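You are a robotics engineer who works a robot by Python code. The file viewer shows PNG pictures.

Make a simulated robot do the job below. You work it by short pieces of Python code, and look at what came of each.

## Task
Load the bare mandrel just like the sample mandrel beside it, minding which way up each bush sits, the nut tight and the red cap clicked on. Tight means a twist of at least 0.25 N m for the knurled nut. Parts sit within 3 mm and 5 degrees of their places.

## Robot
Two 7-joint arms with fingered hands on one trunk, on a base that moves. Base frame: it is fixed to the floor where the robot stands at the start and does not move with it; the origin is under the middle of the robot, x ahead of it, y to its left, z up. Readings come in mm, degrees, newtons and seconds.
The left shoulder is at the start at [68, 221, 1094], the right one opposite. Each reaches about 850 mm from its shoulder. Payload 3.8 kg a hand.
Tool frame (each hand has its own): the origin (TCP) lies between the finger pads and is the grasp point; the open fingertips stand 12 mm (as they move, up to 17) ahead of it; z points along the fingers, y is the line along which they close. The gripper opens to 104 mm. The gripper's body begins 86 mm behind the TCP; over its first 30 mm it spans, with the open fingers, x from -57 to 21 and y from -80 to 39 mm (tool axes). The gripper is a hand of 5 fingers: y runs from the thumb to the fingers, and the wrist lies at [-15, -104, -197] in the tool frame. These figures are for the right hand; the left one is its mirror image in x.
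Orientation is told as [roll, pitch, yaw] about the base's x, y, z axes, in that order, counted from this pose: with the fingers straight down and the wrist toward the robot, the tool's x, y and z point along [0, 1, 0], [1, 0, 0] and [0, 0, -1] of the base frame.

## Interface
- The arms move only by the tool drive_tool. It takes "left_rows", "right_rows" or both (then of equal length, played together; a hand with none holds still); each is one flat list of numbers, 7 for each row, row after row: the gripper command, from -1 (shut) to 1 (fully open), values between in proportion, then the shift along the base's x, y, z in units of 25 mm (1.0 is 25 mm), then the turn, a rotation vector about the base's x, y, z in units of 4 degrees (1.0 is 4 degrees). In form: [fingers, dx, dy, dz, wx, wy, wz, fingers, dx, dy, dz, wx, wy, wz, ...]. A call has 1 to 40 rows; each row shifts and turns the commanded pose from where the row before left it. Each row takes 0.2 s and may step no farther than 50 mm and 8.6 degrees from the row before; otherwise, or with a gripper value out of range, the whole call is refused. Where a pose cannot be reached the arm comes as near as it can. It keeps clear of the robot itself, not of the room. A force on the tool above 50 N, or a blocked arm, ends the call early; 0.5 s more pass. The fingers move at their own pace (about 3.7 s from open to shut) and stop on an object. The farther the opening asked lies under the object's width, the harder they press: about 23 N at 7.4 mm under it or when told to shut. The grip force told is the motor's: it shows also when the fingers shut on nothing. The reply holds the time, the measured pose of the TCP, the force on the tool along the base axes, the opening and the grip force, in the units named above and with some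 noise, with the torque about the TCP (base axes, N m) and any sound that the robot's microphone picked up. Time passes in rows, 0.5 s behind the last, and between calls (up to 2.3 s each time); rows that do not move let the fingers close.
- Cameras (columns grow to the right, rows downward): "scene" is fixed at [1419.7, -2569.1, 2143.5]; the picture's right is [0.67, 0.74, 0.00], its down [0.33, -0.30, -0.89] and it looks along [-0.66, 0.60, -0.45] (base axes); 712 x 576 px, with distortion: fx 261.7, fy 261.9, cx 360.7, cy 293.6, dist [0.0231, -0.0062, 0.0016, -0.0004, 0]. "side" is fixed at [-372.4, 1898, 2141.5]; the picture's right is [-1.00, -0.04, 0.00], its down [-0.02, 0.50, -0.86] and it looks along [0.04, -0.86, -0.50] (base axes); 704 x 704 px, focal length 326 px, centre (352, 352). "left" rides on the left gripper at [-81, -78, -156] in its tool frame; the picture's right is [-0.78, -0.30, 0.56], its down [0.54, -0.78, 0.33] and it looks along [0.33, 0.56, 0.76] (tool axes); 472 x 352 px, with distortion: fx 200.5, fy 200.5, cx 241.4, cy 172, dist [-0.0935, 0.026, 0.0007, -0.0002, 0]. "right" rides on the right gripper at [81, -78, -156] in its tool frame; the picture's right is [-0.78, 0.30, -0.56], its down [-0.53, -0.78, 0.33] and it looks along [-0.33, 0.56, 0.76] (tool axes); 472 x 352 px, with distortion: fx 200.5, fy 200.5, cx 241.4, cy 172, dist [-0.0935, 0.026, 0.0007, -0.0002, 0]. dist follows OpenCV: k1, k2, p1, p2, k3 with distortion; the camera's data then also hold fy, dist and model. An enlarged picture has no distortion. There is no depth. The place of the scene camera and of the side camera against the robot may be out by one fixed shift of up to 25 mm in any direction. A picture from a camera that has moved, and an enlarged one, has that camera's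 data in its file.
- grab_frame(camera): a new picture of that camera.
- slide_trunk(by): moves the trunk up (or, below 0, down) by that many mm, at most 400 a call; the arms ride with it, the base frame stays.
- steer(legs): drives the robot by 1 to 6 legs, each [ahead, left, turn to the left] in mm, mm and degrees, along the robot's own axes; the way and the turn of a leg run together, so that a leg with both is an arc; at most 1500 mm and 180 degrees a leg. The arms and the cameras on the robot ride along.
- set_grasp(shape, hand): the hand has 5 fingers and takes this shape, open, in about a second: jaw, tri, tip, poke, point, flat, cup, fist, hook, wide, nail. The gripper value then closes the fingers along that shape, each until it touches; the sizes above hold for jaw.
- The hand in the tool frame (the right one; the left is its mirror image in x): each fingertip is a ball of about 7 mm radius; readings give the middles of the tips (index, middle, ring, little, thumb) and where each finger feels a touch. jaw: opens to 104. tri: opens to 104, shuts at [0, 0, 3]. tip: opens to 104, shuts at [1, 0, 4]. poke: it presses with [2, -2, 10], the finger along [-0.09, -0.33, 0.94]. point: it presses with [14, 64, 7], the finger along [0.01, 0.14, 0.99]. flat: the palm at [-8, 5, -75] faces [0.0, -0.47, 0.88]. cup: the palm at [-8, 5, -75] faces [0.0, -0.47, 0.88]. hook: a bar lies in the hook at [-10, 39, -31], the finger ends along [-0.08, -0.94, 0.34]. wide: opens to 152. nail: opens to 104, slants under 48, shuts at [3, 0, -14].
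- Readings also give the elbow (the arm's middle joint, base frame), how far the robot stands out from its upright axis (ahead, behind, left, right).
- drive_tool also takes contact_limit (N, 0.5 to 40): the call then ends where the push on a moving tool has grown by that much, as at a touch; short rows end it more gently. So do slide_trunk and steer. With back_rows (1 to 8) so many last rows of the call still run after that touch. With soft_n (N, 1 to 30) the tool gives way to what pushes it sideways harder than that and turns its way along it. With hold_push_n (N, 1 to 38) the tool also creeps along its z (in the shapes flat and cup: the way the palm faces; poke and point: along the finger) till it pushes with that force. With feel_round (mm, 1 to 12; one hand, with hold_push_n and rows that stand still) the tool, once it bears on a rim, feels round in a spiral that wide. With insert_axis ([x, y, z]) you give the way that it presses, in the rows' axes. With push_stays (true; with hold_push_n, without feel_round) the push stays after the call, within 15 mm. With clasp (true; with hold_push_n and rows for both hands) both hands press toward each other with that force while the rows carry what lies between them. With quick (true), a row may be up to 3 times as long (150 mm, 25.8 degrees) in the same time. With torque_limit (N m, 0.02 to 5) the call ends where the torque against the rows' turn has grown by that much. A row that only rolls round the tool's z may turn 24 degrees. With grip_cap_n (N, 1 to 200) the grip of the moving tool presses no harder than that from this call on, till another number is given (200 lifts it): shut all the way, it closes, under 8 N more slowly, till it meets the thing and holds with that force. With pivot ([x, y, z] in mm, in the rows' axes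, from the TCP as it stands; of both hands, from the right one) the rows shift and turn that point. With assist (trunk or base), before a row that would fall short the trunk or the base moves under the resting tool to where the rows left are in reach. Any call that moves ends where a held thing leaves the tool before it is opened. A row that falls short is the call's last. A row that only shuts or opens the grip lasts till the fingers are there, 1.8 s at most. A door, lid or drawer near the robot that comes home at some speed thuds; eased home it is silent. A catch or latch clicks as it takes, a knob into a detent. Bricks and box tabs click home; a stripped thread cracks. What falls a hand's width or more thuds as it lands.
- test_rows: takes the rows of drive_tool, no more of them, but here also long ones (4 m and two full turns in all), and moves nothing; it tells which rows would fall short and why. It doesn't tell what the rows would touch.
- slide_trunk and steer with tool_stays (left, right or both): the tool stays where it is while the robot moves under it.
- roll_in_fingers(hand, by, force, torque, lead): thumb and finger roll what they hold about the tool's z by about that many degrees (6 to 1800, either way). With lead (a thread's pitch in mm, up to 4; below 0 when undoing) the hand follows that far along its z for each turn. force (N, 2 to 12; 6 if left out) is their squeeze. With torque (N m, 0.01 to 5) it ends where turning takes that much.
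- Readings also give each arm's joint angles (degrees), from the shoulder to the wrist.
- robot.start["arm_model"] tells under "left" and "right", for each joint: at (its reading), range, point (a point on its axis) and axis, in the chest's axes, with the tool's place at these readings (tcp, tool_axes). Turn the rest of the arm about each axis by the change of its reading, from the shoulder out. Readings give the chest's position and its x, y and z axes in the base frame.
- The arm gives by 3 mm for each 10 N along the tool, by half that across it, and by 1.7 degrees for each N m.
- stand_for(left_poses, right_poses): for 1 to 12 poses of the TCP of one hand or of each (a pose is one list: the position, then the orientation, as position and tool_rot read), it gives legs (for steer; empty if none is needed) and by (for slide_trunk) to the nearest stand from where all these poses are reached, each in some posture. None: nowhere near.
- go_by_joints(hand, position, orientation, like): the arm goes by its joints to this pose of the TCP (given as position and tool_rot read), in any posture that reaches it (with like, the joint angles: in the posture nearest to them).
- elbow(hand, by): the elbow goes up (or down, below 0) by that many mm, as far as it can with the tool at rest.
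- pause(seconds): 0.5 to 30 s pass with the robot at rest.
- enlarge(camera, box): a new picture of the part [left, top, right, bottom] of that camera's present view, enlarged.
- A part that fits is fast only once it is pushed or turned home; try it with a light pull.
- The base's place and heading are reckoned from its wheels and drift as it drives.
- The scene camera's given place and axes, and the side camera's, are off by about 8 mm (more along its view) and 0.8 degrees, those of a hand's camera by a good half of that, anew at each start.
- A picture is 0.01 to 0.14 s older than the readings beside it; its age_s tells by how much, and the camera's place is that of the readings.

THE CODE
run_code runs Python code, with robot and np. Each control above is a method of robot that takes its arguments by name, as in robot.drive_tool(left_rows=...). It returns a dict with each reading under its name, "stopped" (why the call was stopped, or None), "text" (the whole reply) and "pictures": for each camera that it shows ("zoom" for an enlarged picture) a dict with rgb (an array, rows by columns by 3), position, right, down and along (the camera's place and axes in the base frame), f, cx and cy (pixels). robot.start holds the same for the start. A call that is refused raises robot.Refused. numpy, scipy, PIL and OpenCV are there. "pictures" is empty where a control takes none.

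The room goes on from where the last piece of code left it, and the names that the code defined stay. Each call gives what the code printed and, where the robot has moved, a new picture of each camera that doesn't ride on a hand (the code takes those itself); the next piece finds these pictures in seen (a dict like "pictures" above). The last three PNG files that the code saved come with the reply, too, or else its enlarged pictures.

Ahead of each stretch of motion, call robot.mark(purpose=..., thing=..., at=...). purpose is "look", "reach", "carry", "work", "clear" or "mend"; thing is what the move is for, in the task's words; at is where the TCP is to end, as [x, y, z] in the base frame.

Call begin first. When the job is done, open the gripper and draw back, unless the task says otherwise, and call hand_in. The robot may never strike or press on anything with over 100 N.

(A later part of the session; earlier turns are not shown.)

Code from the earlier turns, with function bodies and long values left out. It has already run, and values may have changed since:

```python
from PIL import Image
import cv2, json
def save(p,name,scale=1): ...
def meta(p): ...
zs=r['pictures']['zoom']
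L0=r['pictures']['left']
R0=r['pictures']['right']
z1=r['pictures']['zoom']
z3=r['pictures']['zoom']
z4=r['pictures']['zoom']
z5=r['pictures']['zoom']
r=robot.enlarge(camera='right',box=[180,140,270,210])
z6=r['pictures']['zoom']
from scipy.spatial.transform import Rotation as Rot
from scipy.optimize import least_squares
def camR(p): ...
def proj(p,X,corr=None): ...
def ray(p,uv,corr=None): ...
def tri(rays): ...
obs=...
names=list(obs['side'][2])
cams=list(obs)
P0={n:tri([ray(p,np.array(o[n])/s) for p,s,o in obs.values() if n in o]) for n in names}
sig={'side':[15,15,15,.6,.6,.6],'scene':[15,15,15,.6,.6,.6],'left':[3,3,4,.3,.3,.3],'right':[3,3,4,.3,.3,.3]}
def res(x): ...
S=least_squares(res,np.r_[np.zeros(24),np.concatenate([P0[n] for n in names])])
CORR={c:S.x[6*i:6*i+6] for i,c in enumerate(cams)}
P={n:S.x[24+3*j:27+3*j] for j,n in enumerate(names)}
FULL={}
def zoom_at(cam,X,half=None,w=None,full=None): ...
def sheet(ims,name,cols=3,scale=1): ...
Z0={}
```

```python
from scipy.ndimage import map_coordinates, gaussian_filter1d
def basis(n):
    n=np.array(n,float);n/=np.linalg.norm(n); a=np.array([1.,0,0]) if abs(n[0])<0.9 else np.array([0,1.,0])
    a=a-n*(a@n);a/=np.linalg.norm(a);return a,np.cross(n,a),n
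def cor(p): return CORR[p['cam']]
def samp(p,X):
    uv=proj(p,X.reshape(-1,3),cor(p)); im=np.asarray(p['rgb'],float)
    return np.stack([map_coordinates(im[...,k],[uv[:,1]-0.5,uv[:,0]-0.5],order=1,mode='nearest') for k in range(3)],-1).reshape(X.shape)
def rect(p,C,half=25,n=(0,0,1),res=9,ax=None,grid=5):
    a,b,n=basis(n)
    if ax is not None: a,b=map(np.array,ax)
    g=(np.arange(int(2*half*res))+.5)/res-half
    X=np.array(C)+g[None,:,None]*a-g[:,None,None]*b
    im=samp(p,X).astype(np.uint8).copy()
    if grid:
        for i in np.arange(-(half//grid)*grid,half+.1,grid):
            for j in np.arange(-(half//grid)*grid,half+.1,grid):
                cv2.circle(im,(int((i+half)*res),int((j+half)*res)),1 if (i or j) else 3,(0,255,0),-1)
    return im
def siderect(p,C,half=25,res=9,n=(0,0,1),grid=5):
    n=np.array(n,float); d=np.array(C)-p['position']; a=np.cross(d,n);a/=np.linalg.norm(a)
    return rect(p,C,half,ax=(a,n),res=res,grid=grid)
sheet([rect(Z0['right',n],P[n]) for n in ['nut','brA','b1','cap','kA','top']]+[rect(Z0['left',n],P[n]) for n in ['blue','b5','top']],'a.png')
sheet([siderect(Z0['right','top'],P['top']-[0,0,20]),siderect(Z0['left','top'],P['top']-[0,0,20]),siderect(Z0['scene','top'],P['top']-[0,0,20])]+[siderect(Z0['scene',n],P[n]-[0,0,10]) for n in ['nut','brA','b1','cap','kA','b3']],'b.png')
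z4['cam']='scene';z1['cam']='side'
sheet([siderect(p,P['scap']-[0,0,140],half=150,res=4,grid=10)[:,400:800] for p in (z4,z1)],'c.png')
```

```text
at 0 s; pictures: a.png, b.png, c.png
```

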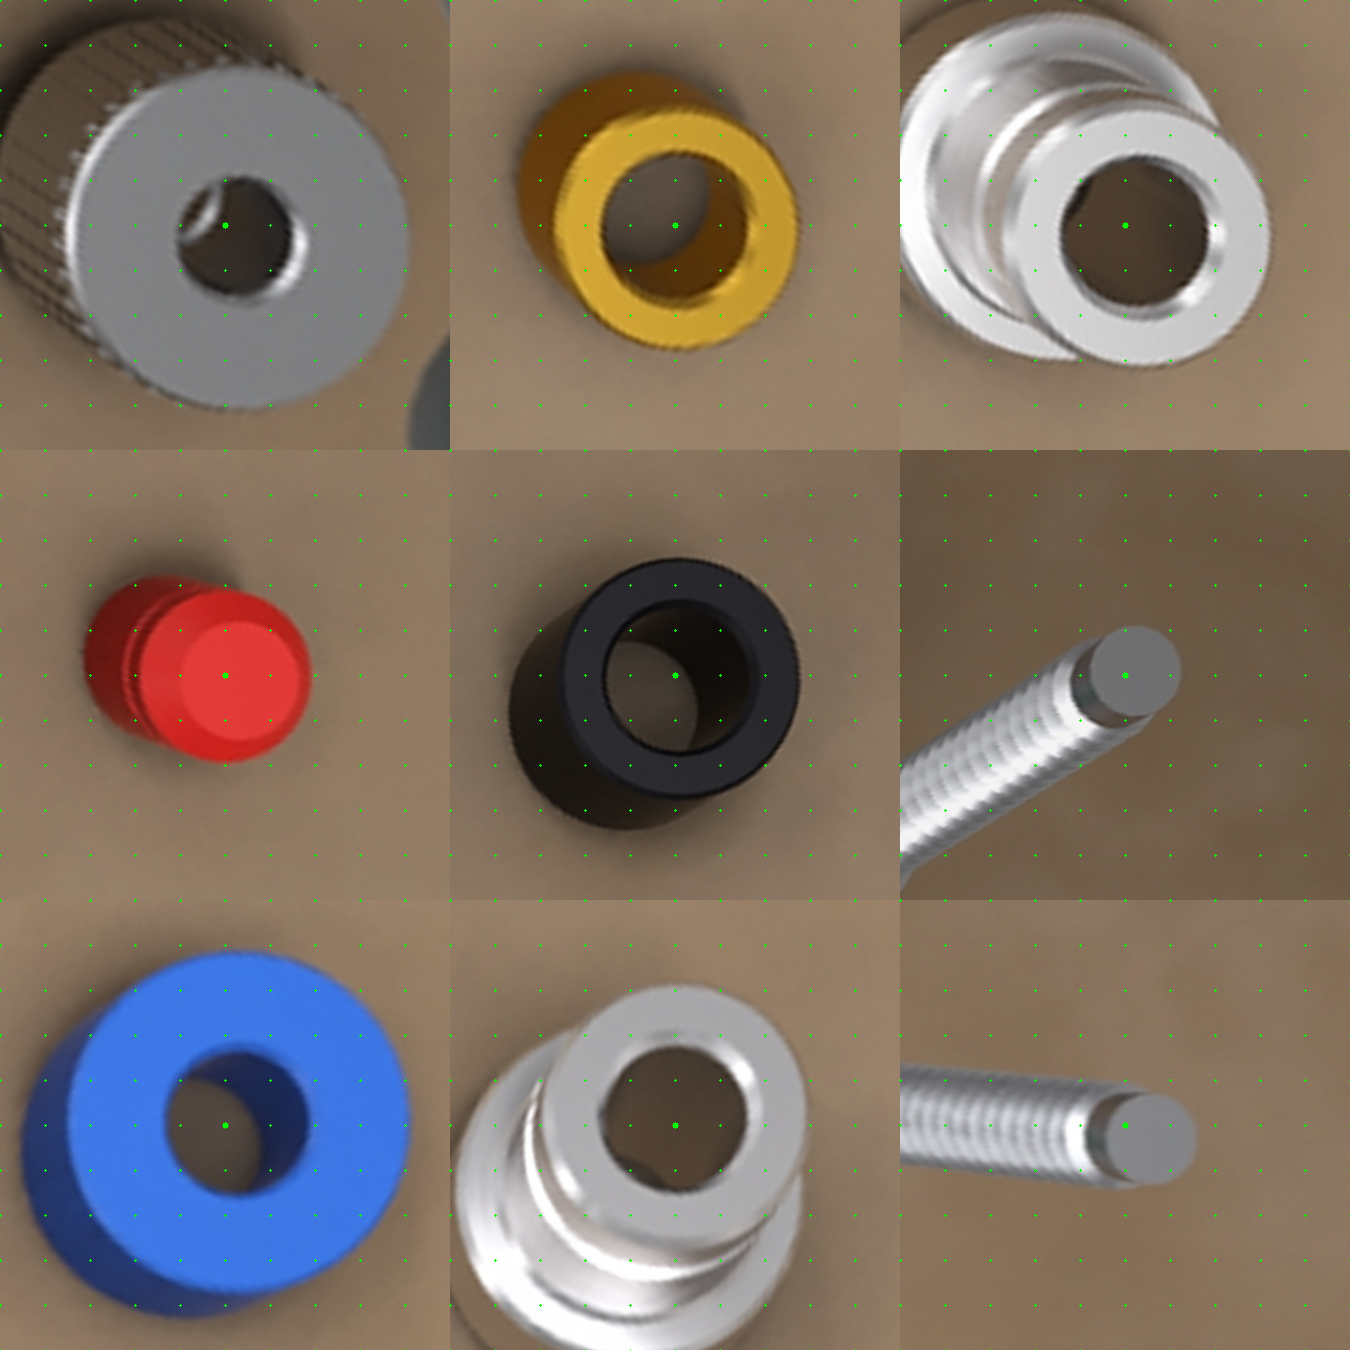

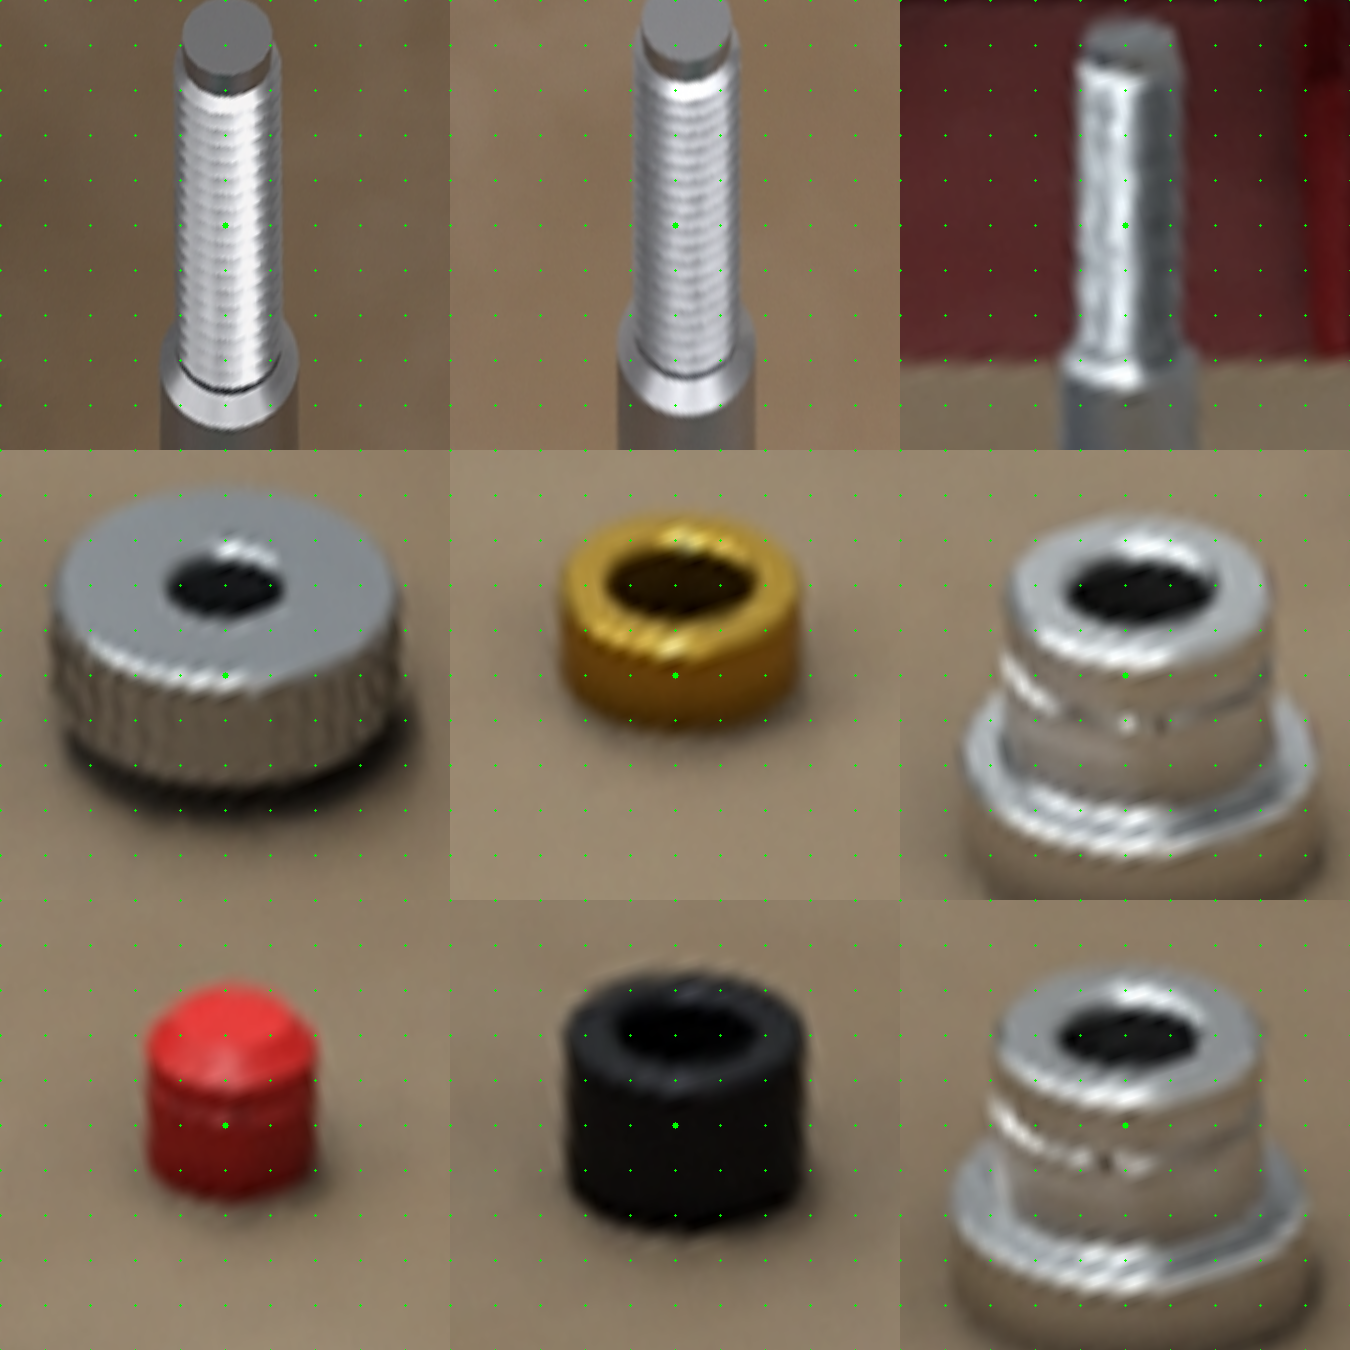

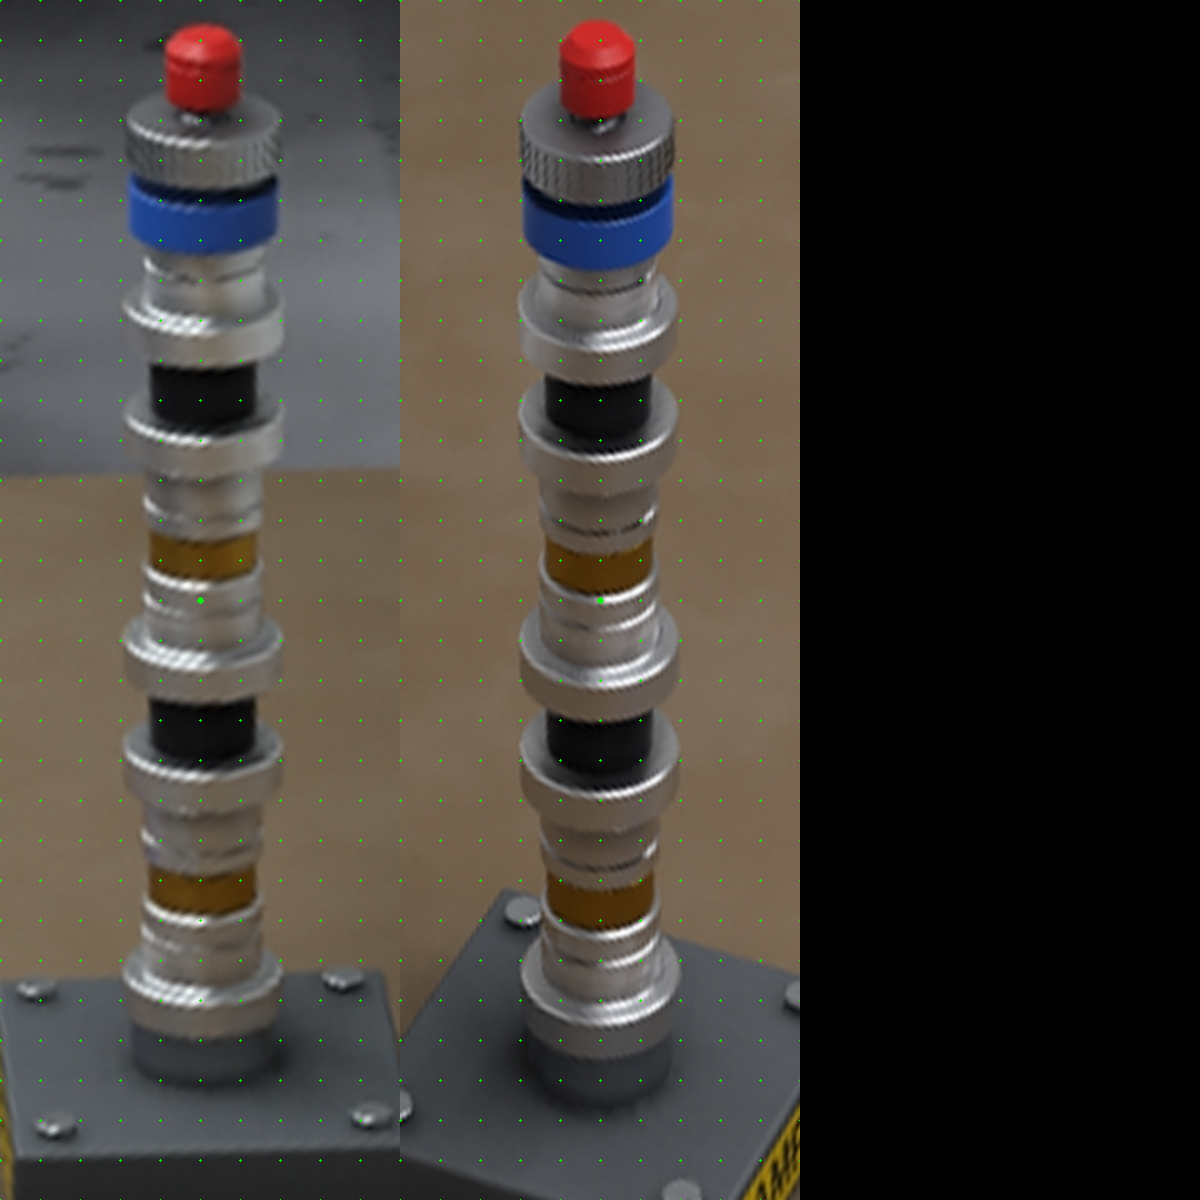

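```python
def onz(p,uv,z,cam):
    c,d=ray(p,uv,CORR[cam]); return c+d*(z-c[2])/d[2]
ZT=781
E=[onz(L0,np.array(q)/2,ZT,'left') for q in [(468,583),(620,449),(800,272),(930,150)]]+[onz(R0,np.array(q)/2,ZT,'right') for q in [(2,313),(250,375),(500,440)]]+[onz(zs,q,ZT,'side') for q in [(657,64),(541,700)]]
E=np.array(E);print(E)
k=np.polyfit(E[:,1],E[:,0],1);ang=np.degrees(np.arctan(-k[0]));print(k,ang)
U=np.array([np.cos(np.radians(ang)),np.sin(np.radians(ang)),0]);V=np.cross([0,0,1],U)
print('edge u',E@U,E@V)
for n in names: print(n,round(P[n]@U),round(P[n]@V))
print('base front',onz(L0,np.array([797,585])/2,100,'left'),onz(L0,np.array([815,585])/2,230,'left'),onz(R0,np.array([70,565])/2,100,'right'),onz(R0,np.array([240,620])/2,100,'right'),onz(R0,np.array([160,592])/2,230,'right'))
print('legs',onz(R0,np.array([370,455])/2,0,'right'),onz(L0,np.array([603,525])/2,0,'left'))
r=robot.enlarge(camera='side',box=[170,270,390,490]); save(r['pictures']['zoom'],'a.png',1.5)
r=robot.enlarge(camera='scene',box=[390,220,570,365]); save(r['pictures']['zoom'],'b.png',1.5)
r=robot.enlarge(camera='side',box=[198,290,258,350]); save(r['pictures']['zoom'],'c.png',1.3)
```

```text
[[ 389.39  730.79  781.  ]
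 [ 481.3   383.91  781.  ]
 [ 583.03   22.75  781.  ]
 [ 640.78 -204.46  781.  ]
 [ 503.8   311.16  781.  ]
 [ 577.08   58.04  781.  ]
 [ 688.47 -357.85  781.  ]
 [ 703.58 -412.12  781.  ]
 [ 408.17  667.91  781.  ]]
[ -0.27 589.34] 15.307175640615787
edge u [568.5  565.58 568.35 564.07 568.07 571.93 569.58 569.83 570.01] [ 602.07  243.23 -131.98 -366.37  167.12  -96.36 -526.91 -583.24  536.46]
nut 750 -507
brA 609 -429
b1 626 -340
b2 770 -365
brB 780 -280
cap 669 -270
b3 712 -153
kA 644 -20
b4 721 144
kB 617 199
blue 748 253
b5 637 397
top 760 16
scap 920 185
base front [149.67 277.49 100.  ] [156.66 243.49 230.  ] [211.   183.79 100.  ] [ 211.39 -202.95  100.  ] [233.64  -3.62 230.  ]
legs [ 752.82 -352.17    0.  ] [468.01 706.47   0.  ]
at 0 s; pictures: a.png, b.png, c.png
```

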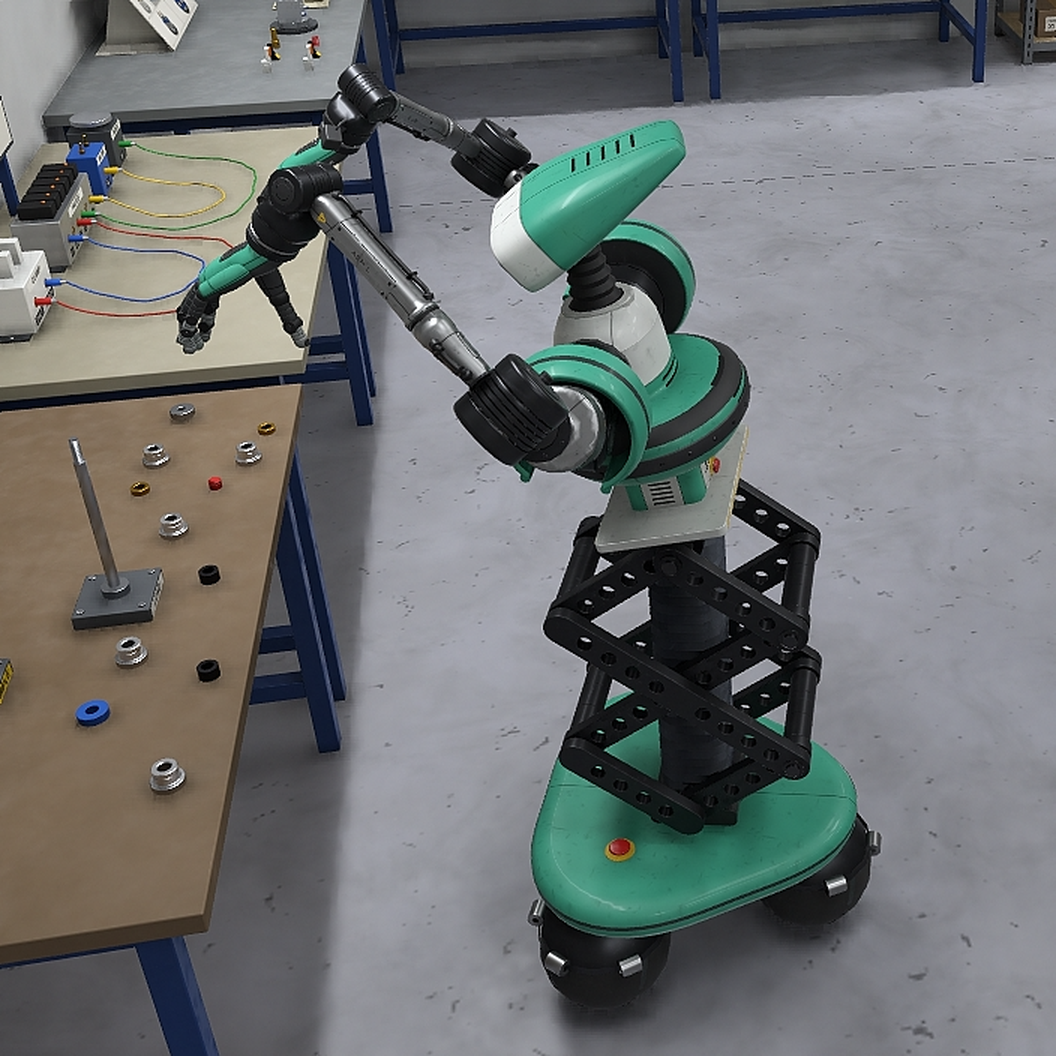

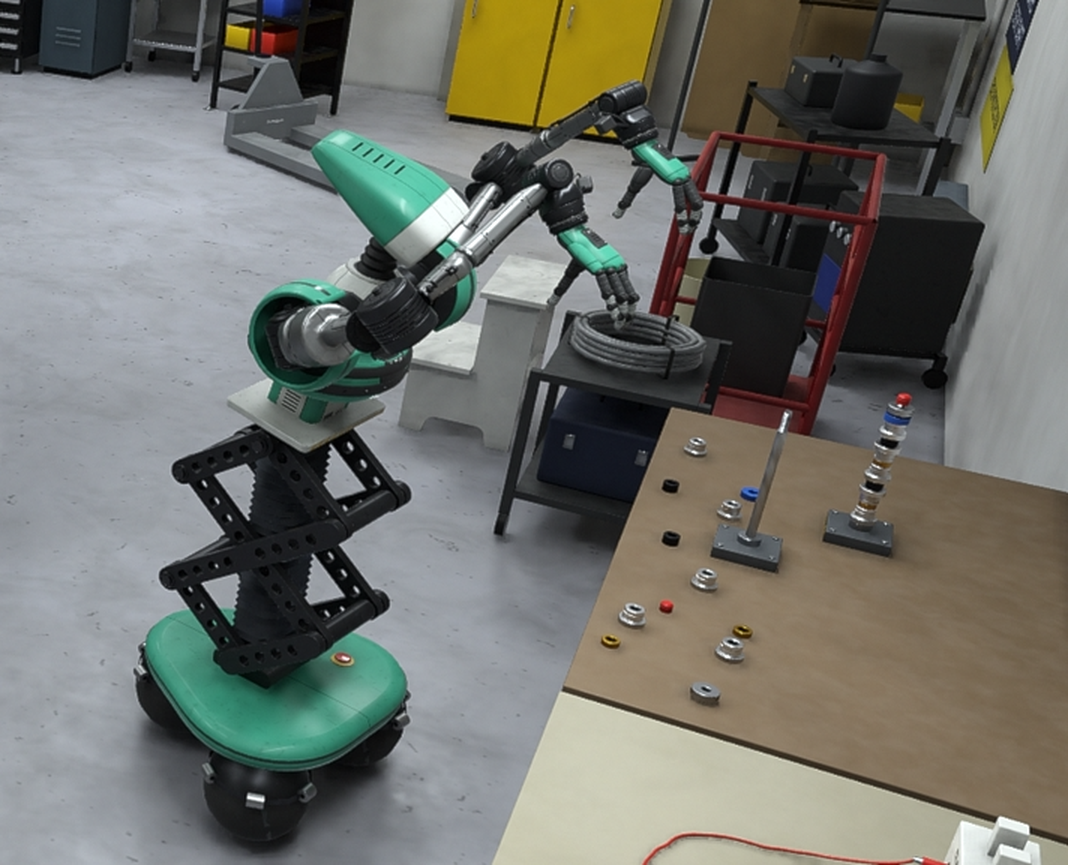

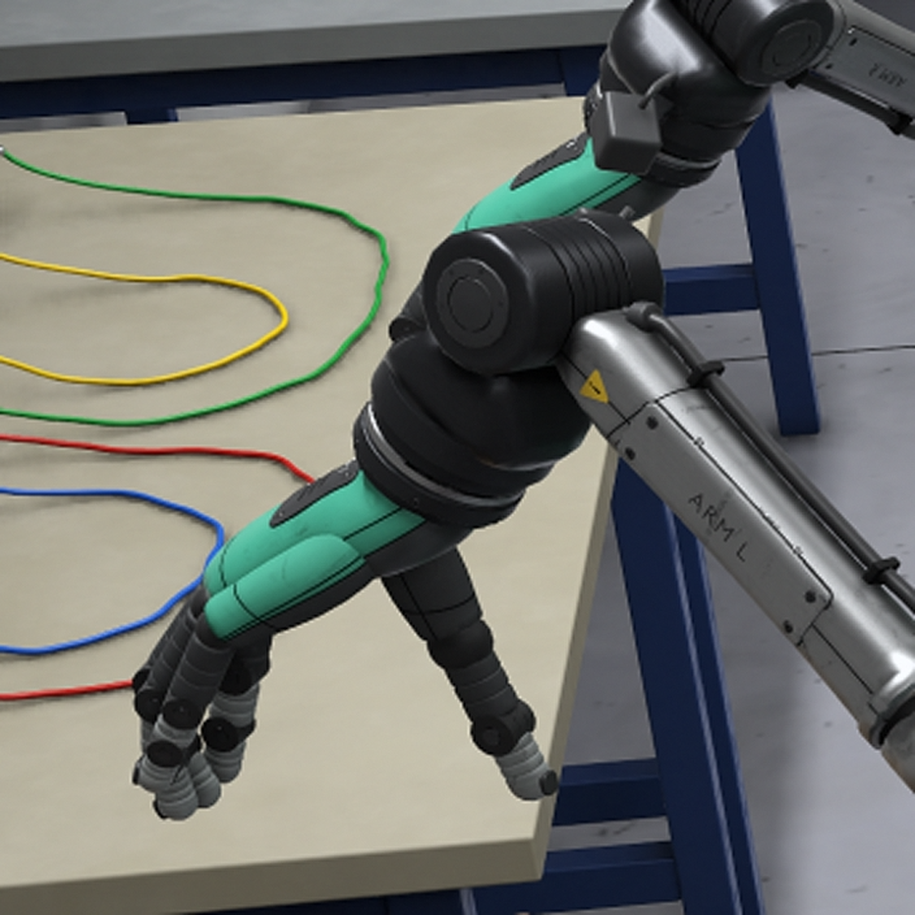

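```python
from scipy.spatial.transform import Slerp
Zv=np.array([0,0,1.])
R00=np.array([[0,1,0],[1,0,0],[0,0,-1.]]).T
def rpy2R(r): return Rot.from_euler('xyz',r,degrees=True).as_matrix()@R00
def R2rpy(R): return Rot.from_matrix(R@R00.T).as_euler('xyz',degrees=True)
def Rz(a): return Rot.from_euler('z',a,degrees=True).as_matrix()
def ori(hand,psi,th,a0=None):
    # psi: azimuth of the lean (table frame, mirrored for left); th: lean about the closing axis, + = index side up
    a0=ang if a0 is None else a0
    s=1 if hand=='right' else -1
    p=np.radians(a0+s*psi);t=np.radians(th);h=np.array([np.cos(p),np.sin(p),0])
    z=np.sin(t)*h-np.cos(t)*Zv; x=s*(np.cos(t)*h+np.sin(t)*Zv)
    return np.c_[x,np.cross(z,x),z]
AM=robot.start['arm_model']
def fk(hand,q,full=False):
    m=AM[hand];R=np.eye(3);t=np.zeros(3);pts=[];axs=[]
    for i in range(7):
        a=np.array(m['axis'][i]);a/=np.linalg.norm(a);p=np.array(m['point'][i])
        pts.append(R@p+t);axs.append(R@a)
        Ri=Rot.from_rotvec(a*np.radians(q[i]-m['at'][i])).as_matrix()
        t=R@(p-Ri@p)+t;R=R@Ri
    X=R@np.array(m['tcp'])+t;u,s,vt=np.linalg.svd(np.array(m['tool_axes']).T);T=R@(u@vt)
    return (X,T,np.array(pts),np.array(axs)) if full else (X,T)
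def rows_from(poses,g=0.0):
    out=[]
    for (p0,R0_),(p1,R1) in zip(poses[:-1],poses[1:]):
        out+=[g]+list((np.array(p1)-p0)/25)+list(np.degrees(Rot.from_matrix(R1@R0_.T).as_rotvec())/4)
    return [float(v) for v in out]
st=robot.start
def vt(n,dz,stand): return np.array([P[n]@U-stand[0],P[n]@V-stand[1],ZT+dz])
def vtest(hand,seq,stand):
    poses=[(np.array(st[hand+'_position']),rpy2R(st[hand+'_tool_rot']))]+[(vt(n,dz,stand),ori(hand,psi,th,0)) for n,dz,psi,th in seq]
    r=robot.test_rows(**{hand+'_rows':rows_from(poses)}); return r
stand=(200,-30)
r=vtest('left',[('b4',100,45,40),('b4',18,45,40),('b4',310,60,40),('top',310,70,40),('top',50,70,40),('b4',150,90,10),('b5',120,180,-80),('b5',19,180,-80),('b5',200,180,-80),('b4',300,110,0),('top',310,50,100),('top',80,50,100)],stand);print(r)
r=vtest('right',[('brB',100,45,40),('brB',8,45,40),('brB',310,60,40),('top',310,70,40),('top',50,70,40),('b3',150,90,10),('b1',120,180,-80),('b1',19,180,-80),('b1',200,180,-80),('b3',300,110,0),('top',310,50,100),('top',80,50,100)],stand);print(r)
r=vtest('right',[('nut',100,70,0),('nut',8,70,0),('nut',100,70,0),('top',310,110,0),('top',250,110,0),('top',310,110,0),('cap',8,90,0)],stand);print(r)
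```

```text
{'stopped': None, 'text': 'left hand would fall short: row 10, 11, 12 (row 10: joint 2, 7 at its end (1 is at the shoulder); short by 72.0 mm and 26.0 degrees; another posture of the arm reaches the last pose; with assist the robot looks for a place from which the rows are in reach)\nleft fingertips at the last pose, as now bent (base frame): [[605.0, 82.0, 868.0], [609.0, 79.0, 851.0], [609.0, 81.0, 834.0], [596.0, 91.0, 816.0], [516.0, 6.0, 861.0]]', 'left hand would fall short': 'row 10, 11, 12 (row 10: joint 2, 7 at its end (1 is at the shoulder); short by 72.0 mm and 26.0 degrees; another posture of the arm reaches the last pose; with assist the robot looks for a place from which the rows are in reach)', 'left fingertips at the last pose, as now bent (base frame)': [[605.0, 82.0, 868.0], [609.0, 79.0, 851.0], [609.0, 81.0, 834.0], [596.0, 91.0, 816.0], [516.0, 6.0, 861.0]], 'pictures': {}}
{'stopped': None, 'text': 'right hand would fall short: row 7, 8, 9, 10, 11, 12 (row 7: joint 4 at its end (1 is at the shoulder); short by 132.0 mm and 77.0 degrees; another posture of the arm reaches the last pose; with assist the robot looks for a place from which the rows are in reach)\nright fingertips at the last pose, as now bent (base frame): [[606.0, 11.0, 868.0], [609.0, 13.0, 852.0], [608.0, 12.0, 834.0], [596.0, 1.0, 816.0], [516.0, 86.0, 862.0]]', 'right hand would fall short': 'row 7, 8, 9, 10, 11, 12 (row 7: joint 4 at its end (1 is at the shoulder); short by 132.0 mm and 77.0 degrees; another posture of the arm reaches the last pose; with assist the robot looks for a place from which the rows are in reach)', 'right fingertips at the last pose, as now bent (base frame)': [[606.0, 11.0, 868.0], [609.0, 13.0, 852.0], [608.0, 12.0, 834.0], [596.0, 1.0, 816.0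], [516.0, 86.0, 862.0]], 'pictures': {}}
{'stopped': None, 'text': 'every row is in reach\nright fingertips at the last pose, as now bent (base frame): [[527.0, -234.0, 787.0], [528.0, -251.0, 786.0], [528.0, -268.0, 790.0], [526.0, -282.0, 809.0], [410.0, -239.0, 788.0]]', 'every row is in reach': '', 'right fingertips at the last pose, as now bent (base frame)': [[527.0, -234.0, 787.0], [528.0, -251.0, 786.0], [528.0, -268.0, 790.0], [526.0, -282.0, 809.0], [410.0, -239.0, 788.0]], 'pictures': {}}
at 0 s; pictures: scene, side
```

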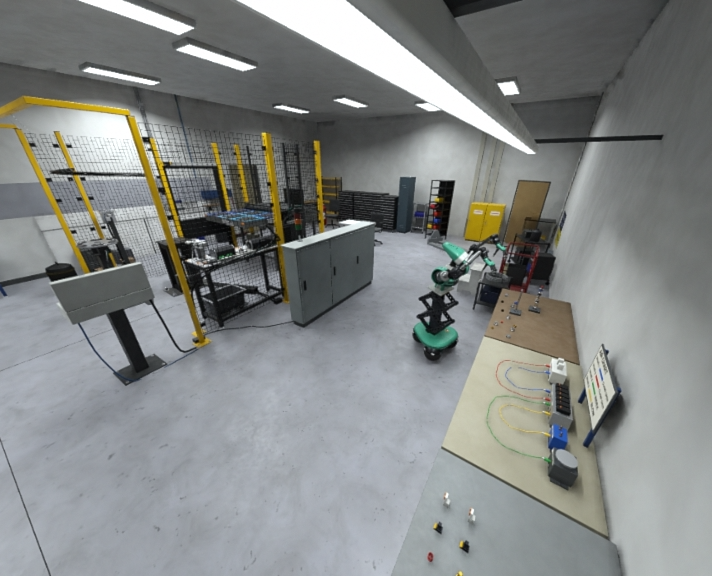

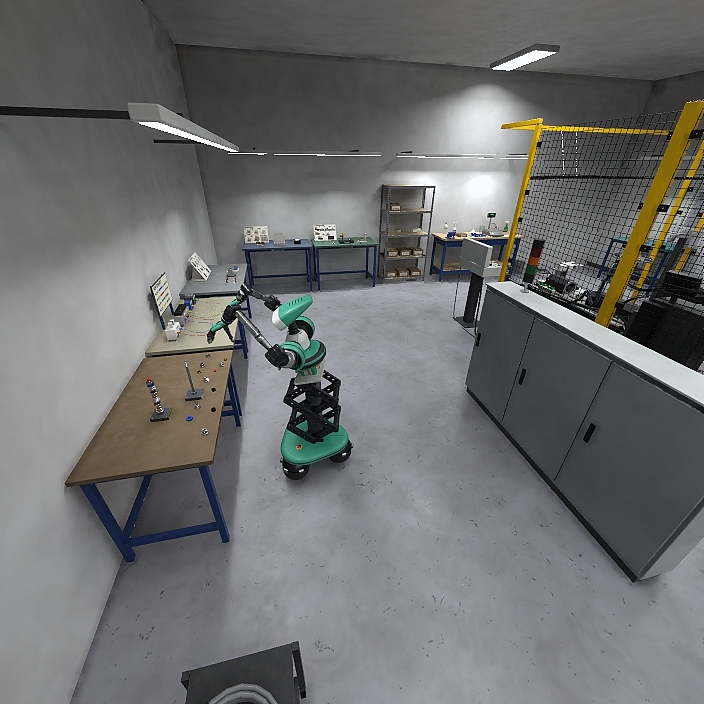

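```python
CH_R=np.array(st['chest axes']).T; CH_P=np.array(st['chest position'])
def ik(hand,X,T,q0,chest=None,w=0.0,qref=None,it=60):
    cp,cR=(CH_P,CH_R) if chest is None else chest
    Xc=cR.T@(np.array(X)-cp);Tc=cR.T@T;q=np.array(q0,float);rg=np.array(AM[hand]['range'])
    for k in range(it):
        x,t,pts,axs=fk(hand,q,True)
        e=np.r_[(Xc-x)/300,Rot.from_matrix(Tc@t.T).as_rotvec()]
        J=np.r_[np.cross(axs,x-pts).T/300,axs.T]
        Ji=J.T@np.linalg.inv(J@J.T+1e-4*np.eye(6));dq=Ji@e
        if w and k<it-10:
            mid=rg.mean(1) if qref is None else np.array(qref); hw=(rg[:,1]-rg[:,0])/2
            dq+=(np.eye(7)-Ji@J)@(-w*((q-rg.mean(1))/hw)**5-(0 if qref is None else 0.2*np.radians(q-mid)))
        dq*=min(1,0.3/(np.abs(dq).max()+1e-9));q=np.clip(q+np.degrees(dq),rg[:,0],rg[:,1])
        if not w and np.linalg.norm(e)<1e-4:break
    x,t,pts,axs=fk(hand,q,True)
    return q,np.linalg.norm(Xc-x)+np.degrees(Rot.from_matrix(Tc@t.T).magnitude()),cR@pts[3]+cp,cR@pts[5]+cp
rng=np.random.default_rng(0)
def family(hand,X,T,N=40):
    rg=np.array(AM[hand]['range']);o=[]
    for i in range(N):
        q,e,el,wr=ik(hand,X,T,rng.uniform(rg[:,0]*.8,rg[:,1]*.8),it=40)
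        if e<0.5:o.append(np.r_[q,el])
    o=np.array(o);return o[np.lexsort((o[:,9],np.sign(o[:,5])))] if len(o) else o
np.set_printoptions(precision=0)
stand=(170,-30)
for a in [('brB',8,45,40),('top',300,70,40),('top',50,70,40),('b1',19,180,-80),('top',300,50,100),('top',100,50,100),('top',280,110,0)]:
    print(a);print(family('right',vt(a[0],a[1],stand),ori('right',a[2],a[3],0),30))
np.set_printoptions(precision=2)
```

```text
('brB', 8, 45, 40)
[[  19.    1.    8.  109.    3.  -65.   51.  136. -232.  809.]
 [  19.   -0.    9.  109.    3.  -65.   49.  137. -224.  809.]
 [  21.   -7.   13.  109.    1.  -65.   42.  143. -192.  812.]
 [  26.  -22.   24.  109.   -4.  -64.   27.  163. -123.  835.]
 [  43.   60.  -48.  109.   18.  -53.  115.  171. -463.  963.]
 [  44.   60.  -50.  109.   18.  -53.  116.  172. -464.  966.]
 [  47.   62.  -54.  109.   18.  -52.  118.  175. -467.  975.]
 [ -66.  121.   47.  109.   17.  -43.  155.  236. -461. 1110.]
 [ -66.  121.   47.  109.   17.  -43.  155.  236. -461. 1110.]
 [ -66.  121.   47.  109.   17.  -43.  155.  236. -461. 1110.]
 [ 124.   53. -147.  109.   15.  -41.  166.  254. -443. 1144.]
 [  32.   53.  -34.  109. -163.   55.  -74.  157. -445.  927.]
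 [  41.   59.  -46.  109. -162.   53.  -67.  168. -460.  957.]]
('top', 300, 70, 40)
[[  60.  -23.  -13.  103.   -7. -102.   53.  286. -101.  939.]
 [  60.  -23.  -13.  103.   -7. -102.   53.  286. -101.  939.]
 [  60.  -23.  -13.  103.   -7. -102.   53.  286. -101.  939.]
 [  63.  -13.  -19.  103.    3. -103.   62.  305. -144.  940.]
 [  66.   -6.  -25.  103.   11. -102.   69.  319. -180.  948.]
 [  80.   15.  -44.  103.   35.  -93.   90.  343. -278. 1009.]
 [  85.   20.  -50.  103.   40.  -89.   95.  345. -298. 1032.]
 [  96.   27.  -63.  103.   50.  -81.  103.  341. -328. 1082.]
 [  97.   27.  -64.  103.   51.  -81.  104.  341. -331. 1088.]
 [ 102.   29.  -70.  103.   54.  -77.  106.  337. -338. 1109.]
 [ 105.   30.  -73.  103.   56.  -75.  108.  335. -341. 1119.]
 [ 118.   32.  -87.  103.   63.  -67.  113.  322. -349. 1169.]
 [  94.   26.  -60.  103. -132.   83.  -78.  342. -324. 1074.]
 [  97.   27.  -64.  103. -130.   81.  -77.  341. -329. 1085.]
 [ 123.   32.  -93.  103. -114.   63.  -65.  315. -350. 1189.]
 [ 169.    5. -147.  103.  -73.   18.  -61.  203. -229. 1355.]]
('top', 50, 70, 40)
[[  34.    3.  -32.  103.    2.  -69.   70.  202. -223.  833.]
 [  23.  -22.  -14.  103.  -10.  -68.   44.  150. -107.  837.]
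 [  23.  -23.  -14.  103.  -11.  -67.   42.  148. -101.  839.]
 [  23.  -23.  -14.  103.  -11.  -67.   42.  148. -101.  839.]
 [  23.  -23.  -14.  103.  -11.  -67.   42.  148. -101.  839.]
 [  23.  -23.  -14.  103.  -11.  -67.   42.  148. -101.  839.]
 [  23.  -23.  -14.  103.  -11.  -67.   42.  148. -101.  839.]
 [  23.  -23.  -14.  103.  -11.  -67.   42.  148. -101.  839.]
 [  23.  -23.  -14.  103.  -11.  -67.   42.  148. -101.  839.]
 [  46.   18.  -47.  103.   11.  -68.   88.  245. -291.  871.]
 [  58.   26.  -61.  103.   17.  -65.  101.  276. -326.  916.]
 [  77.   32.  -83.  103.   23.  -59.  118.  311. -349.  990.]
 [  79.   32.  -85.  103.   24.  -58.  120.  313. -350.  995.]
 [  87.   32.  -93.  103. -154.   56.  -54.  323. -350. 1024.]]
('b1', 19, 180, -80)
[[  -4.   -6.   40.  118.   84.  -78. -159.   12. -208.  807.]
 [  11.  -21.   54.  118.   71.  -97. -163.   85. -141.  813.]
 [ 111.  101. -145.  118. -135.  -32.  109.   36. -511. 1065.]
 [  45.   96.  -85.  118. -121.  -39.  100.   71. -515. 1096.]
 [ -21.  105.  -26.  118. -107.  -50.   93.  123. -507. 1132.]
 [ -45.  132.  -19.  118.  -86.  -76.   89.  240. -445. 1176.]
 [  -8.   -1.   36.  118.  -91.   72.   21.   -8. -234.  811.]
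 [ -35.   48.   19.  118.  -33.   28.   -9.  -48. -446.  947.]
 [ -35.   49.   19.  118.  -31.   28.   -9.  -47. -448.  948.]
 [ -53.   72.   23.  118.   29.   27.  -59.    8. -502. 1036.]
 [  92.   97. -129.  118.   52.   35.  -76.   51. -514. 1079.]
 [  90.   97. -127.  118.   53.   35.  -76.   52. -514. 1080.]
 [ -19.  104.  -27.  118.   72.   49.  -87.  120. -508. 1130.]
 [ -28.  110.  -22.  118.   78.   54.  -89.  146. -500. 1144.]
 [ -35.  117.  -19.  118.   83.   61.  -90.  177. -486. 1158.]]
('top', 300, 50, 100)
[[  19.  -23.  -23.  117.  -21.  -33.   94.  129.  -96.  836.]
 [  19.  -23.  -23.  117.  -21.  -33.   94.  129.  -96.  836.]
 [  40.   10.  -41.  117.  -32.  -50.  142.  224. -253.  848.]
 [  41.   12.  -43.  117.  -31.  -51.  144.  231. -263.  854.]
 [  65.   28.  -65.  117.  -27.  -64.  170.  292. -337.  943.]
 [  67.   29.  -68.  117.  -26.  -65.  172.  296. -341.  953.]
 [  88.   33.  -87.  117.  -21.  -71. -172.  321. -357. 1034.]
 [  88.   33.  -87.  117.  -21.  -71. -172.  321. -357. 1034.]
 [  88.   33.  -87.  117.  -21.  -71. -172.  321. -357. 1034.]
 [  88.   33.  -87.  117.  -21.  -71. -172.  321. -357. 1034.]
 [  53.   22.  -54.  117.  150.   58.  -22.  266. -308.  895.]
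 [  64.   28.  -64.  117.  153.   63.  -11.  290. -335.  940.]
 [  70.   30.  -70.  117.  154.   66.   -6.  300. -344.  964.]
 [  90.   33.  -90.  117.  160.   72.   10.  324. -357. 1044.]]
('top', 100, 50, 100)
[[   6.  -17.  -18.   98. -120.   -2. -162.   71. -126.  817.]
 [   6.  -19.  -17.   98. -164.   -1. -120.   69. -119.  819.]
 [   6.  -19.  -17.   98. -164.   -1. -120.   69. -119.  819.]
 [   6.  -19.  -17.   98. -164.   -1. -120.   69. -119.  819.]
 [   6.  -19.  -16.   98.  162.   -1.  -86.   68. -116.  821.]
 [  31.   18.  -53.   98.  -71.  -40. -172.  177. -288.  831.]
 [  31.   18.  -53.   98.  -71.  -40. -172.  178. -289.  831.]
 [  98.   14. -133.   98.  -27.  -86. -130.  355. -272. 1057.]
 [  99.   13. -134.   98.  -25.  -86. -129.  356. -268. 1062.]
 [ 109.    2. -147.   98.  -12.  -91. -116.  362. -214. 1107.]
 [   6.  -17.  -18.   98.   59.    2.   19.   71. -126.  817.]
 [   6.  -18.  -17.   98.   27.    1.   49.   69. -120.  819.]
 [   6.  -19.  -17.   98.   21.    1.   56.   69. -120.  819.]
 [   6.  -19.  -17.   98.    6.    1.   70.   68. -118.  820.]
 [  86.   22. -118.   98.  142.   79.   39.  334. -309. 1006.]]
('top', 280, 110, 0)
[[  76.  -18.  -18.   82.    5. -110.   10.  329. -123. 1001.]
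 [  92.    6.  -48.   82.   45.  -99.   34.  360. -232. 1064.]
 [  94.    8.  -51.   82.   48.  -97.   36.  361. -240. 1073.]
 [  96.   10.  -54.   82.   52.  -96.   38.  361. -247. 1082.]
 [ 112.   17.  -75.   82.   71.  -82.   45.  351. -279. 1151.]
 [ 102.   14.  -63.   82. -120.   90. -139.  358. -264. 1112.]
 [ 103.   14.  -64.   82. -119.   89. -138.  358. -266. 1116.]]
at 0 s; pictures: none, as the robot has not moved
```

```python
LOG=[]
def show(r,hands=('left','right')):
    global st
    st=r; LOG.append({k:v for k,v in r.items() if k!='pictures'})
    print(r['text'])
robot.mark(purpose='reach',thing='first bush',at=[float(v) for v in P['b4']-[0,0,8]])
r=robot.set_grasp(shape='tip',hand='left'); show(r)
r=robot.enlarge(camera='side',box=[198,303,242,347]); a=r['pictures']['zoom']; a['cam']='side'; HS=a
r=robot.enlarge(camera='scene',box=[480,232,520,264]); b=r['pictures']['zoom']; b['cam']='scene'; HC=b
sheet([a,b],'a.png',cols=2)
c=robot.enlarge(camera='left',box=[100,110,370,310])['pictures']['zoom']; c['cam']='left'; save(c,'b.png',2); print(meta(c))
```

```text
clock: 0.9
left_position: [403.1, 335.6, 1274.4]
left_tool_rot: [0.0, 0.0, 0.2]
left_wrist_force: [-0.2, 0.5, 0.4]
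left_moment: [0.04, 0.0, 0.0]
left_gripper_width: 103.3
left_grip_force: 0.1
left_shape: tip
left_fingertips: [[-1.1, 58.1, 2.2], [8.4, -3.8, -41.9], [24.9, -7.6, -49.6], [36.5, -9.2, -55.5], [0.0, -59.4, 1.9]]
left_joint angles: [19.5, 121.5, 38.8, 95.5, 117.5, -92.3, 24.2]
left_elbow: [65.7, 457.2, 1262.6]
right_position: [482.4, -66.2, 1229.4]
right_tool_rot: [0.1, 0.1, 0.0]
right_wrist_force: [-0.2, -1.3, 0.2]
right_moment: [0.0, -0.03, 0.01]
right_gripper_width: 103.3
right_grip_force: 0.0
right_shape: jaw
right_fingertips: [[6.3, 57.7, 3.3], [-11.0, 58.8, 4.1], [-28.5, 58.7, 0.3], [-42.6, 56.8, -19.0], [0.7, -59.0, 2.0]]
right_joint angles: [131.0, 28.3, -67.1, 91.1, -96.8, 109.2, -119.7]
right_elbow: [298.0, -335.4, 1236.6]
trunk travel left (down, up): [-177.0, 279.0]
robot x, y, heading: [1.4, -0.8, -0.0]
stands out: [559.0, 316.0, 536.0, 411.0]
chest position: [29.5, -0.0, 1102.5]
chest axes: [[0.9792, 0.0, -0.2028], [0.0, 1.0, -0.0001], [0.2028, 0.0001, 0.9792]]
{'position': array([ 325.8,  254.2, 1428.9]), 'right': array([-0.3 , -0.78, -0.56]), 'down': array([-0.78,  0.53, -0.33]), 'along': array([ 0.56,  0.33, -0.76]), 'f': 326.2, 'cx': 247.5, 'cy': 107.8, 'age_s': 0.087, 'rgb': (351, 472, 3), 'cam': 'left'}
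at 1 s; pictures: scene, side, a.png, b.png
```

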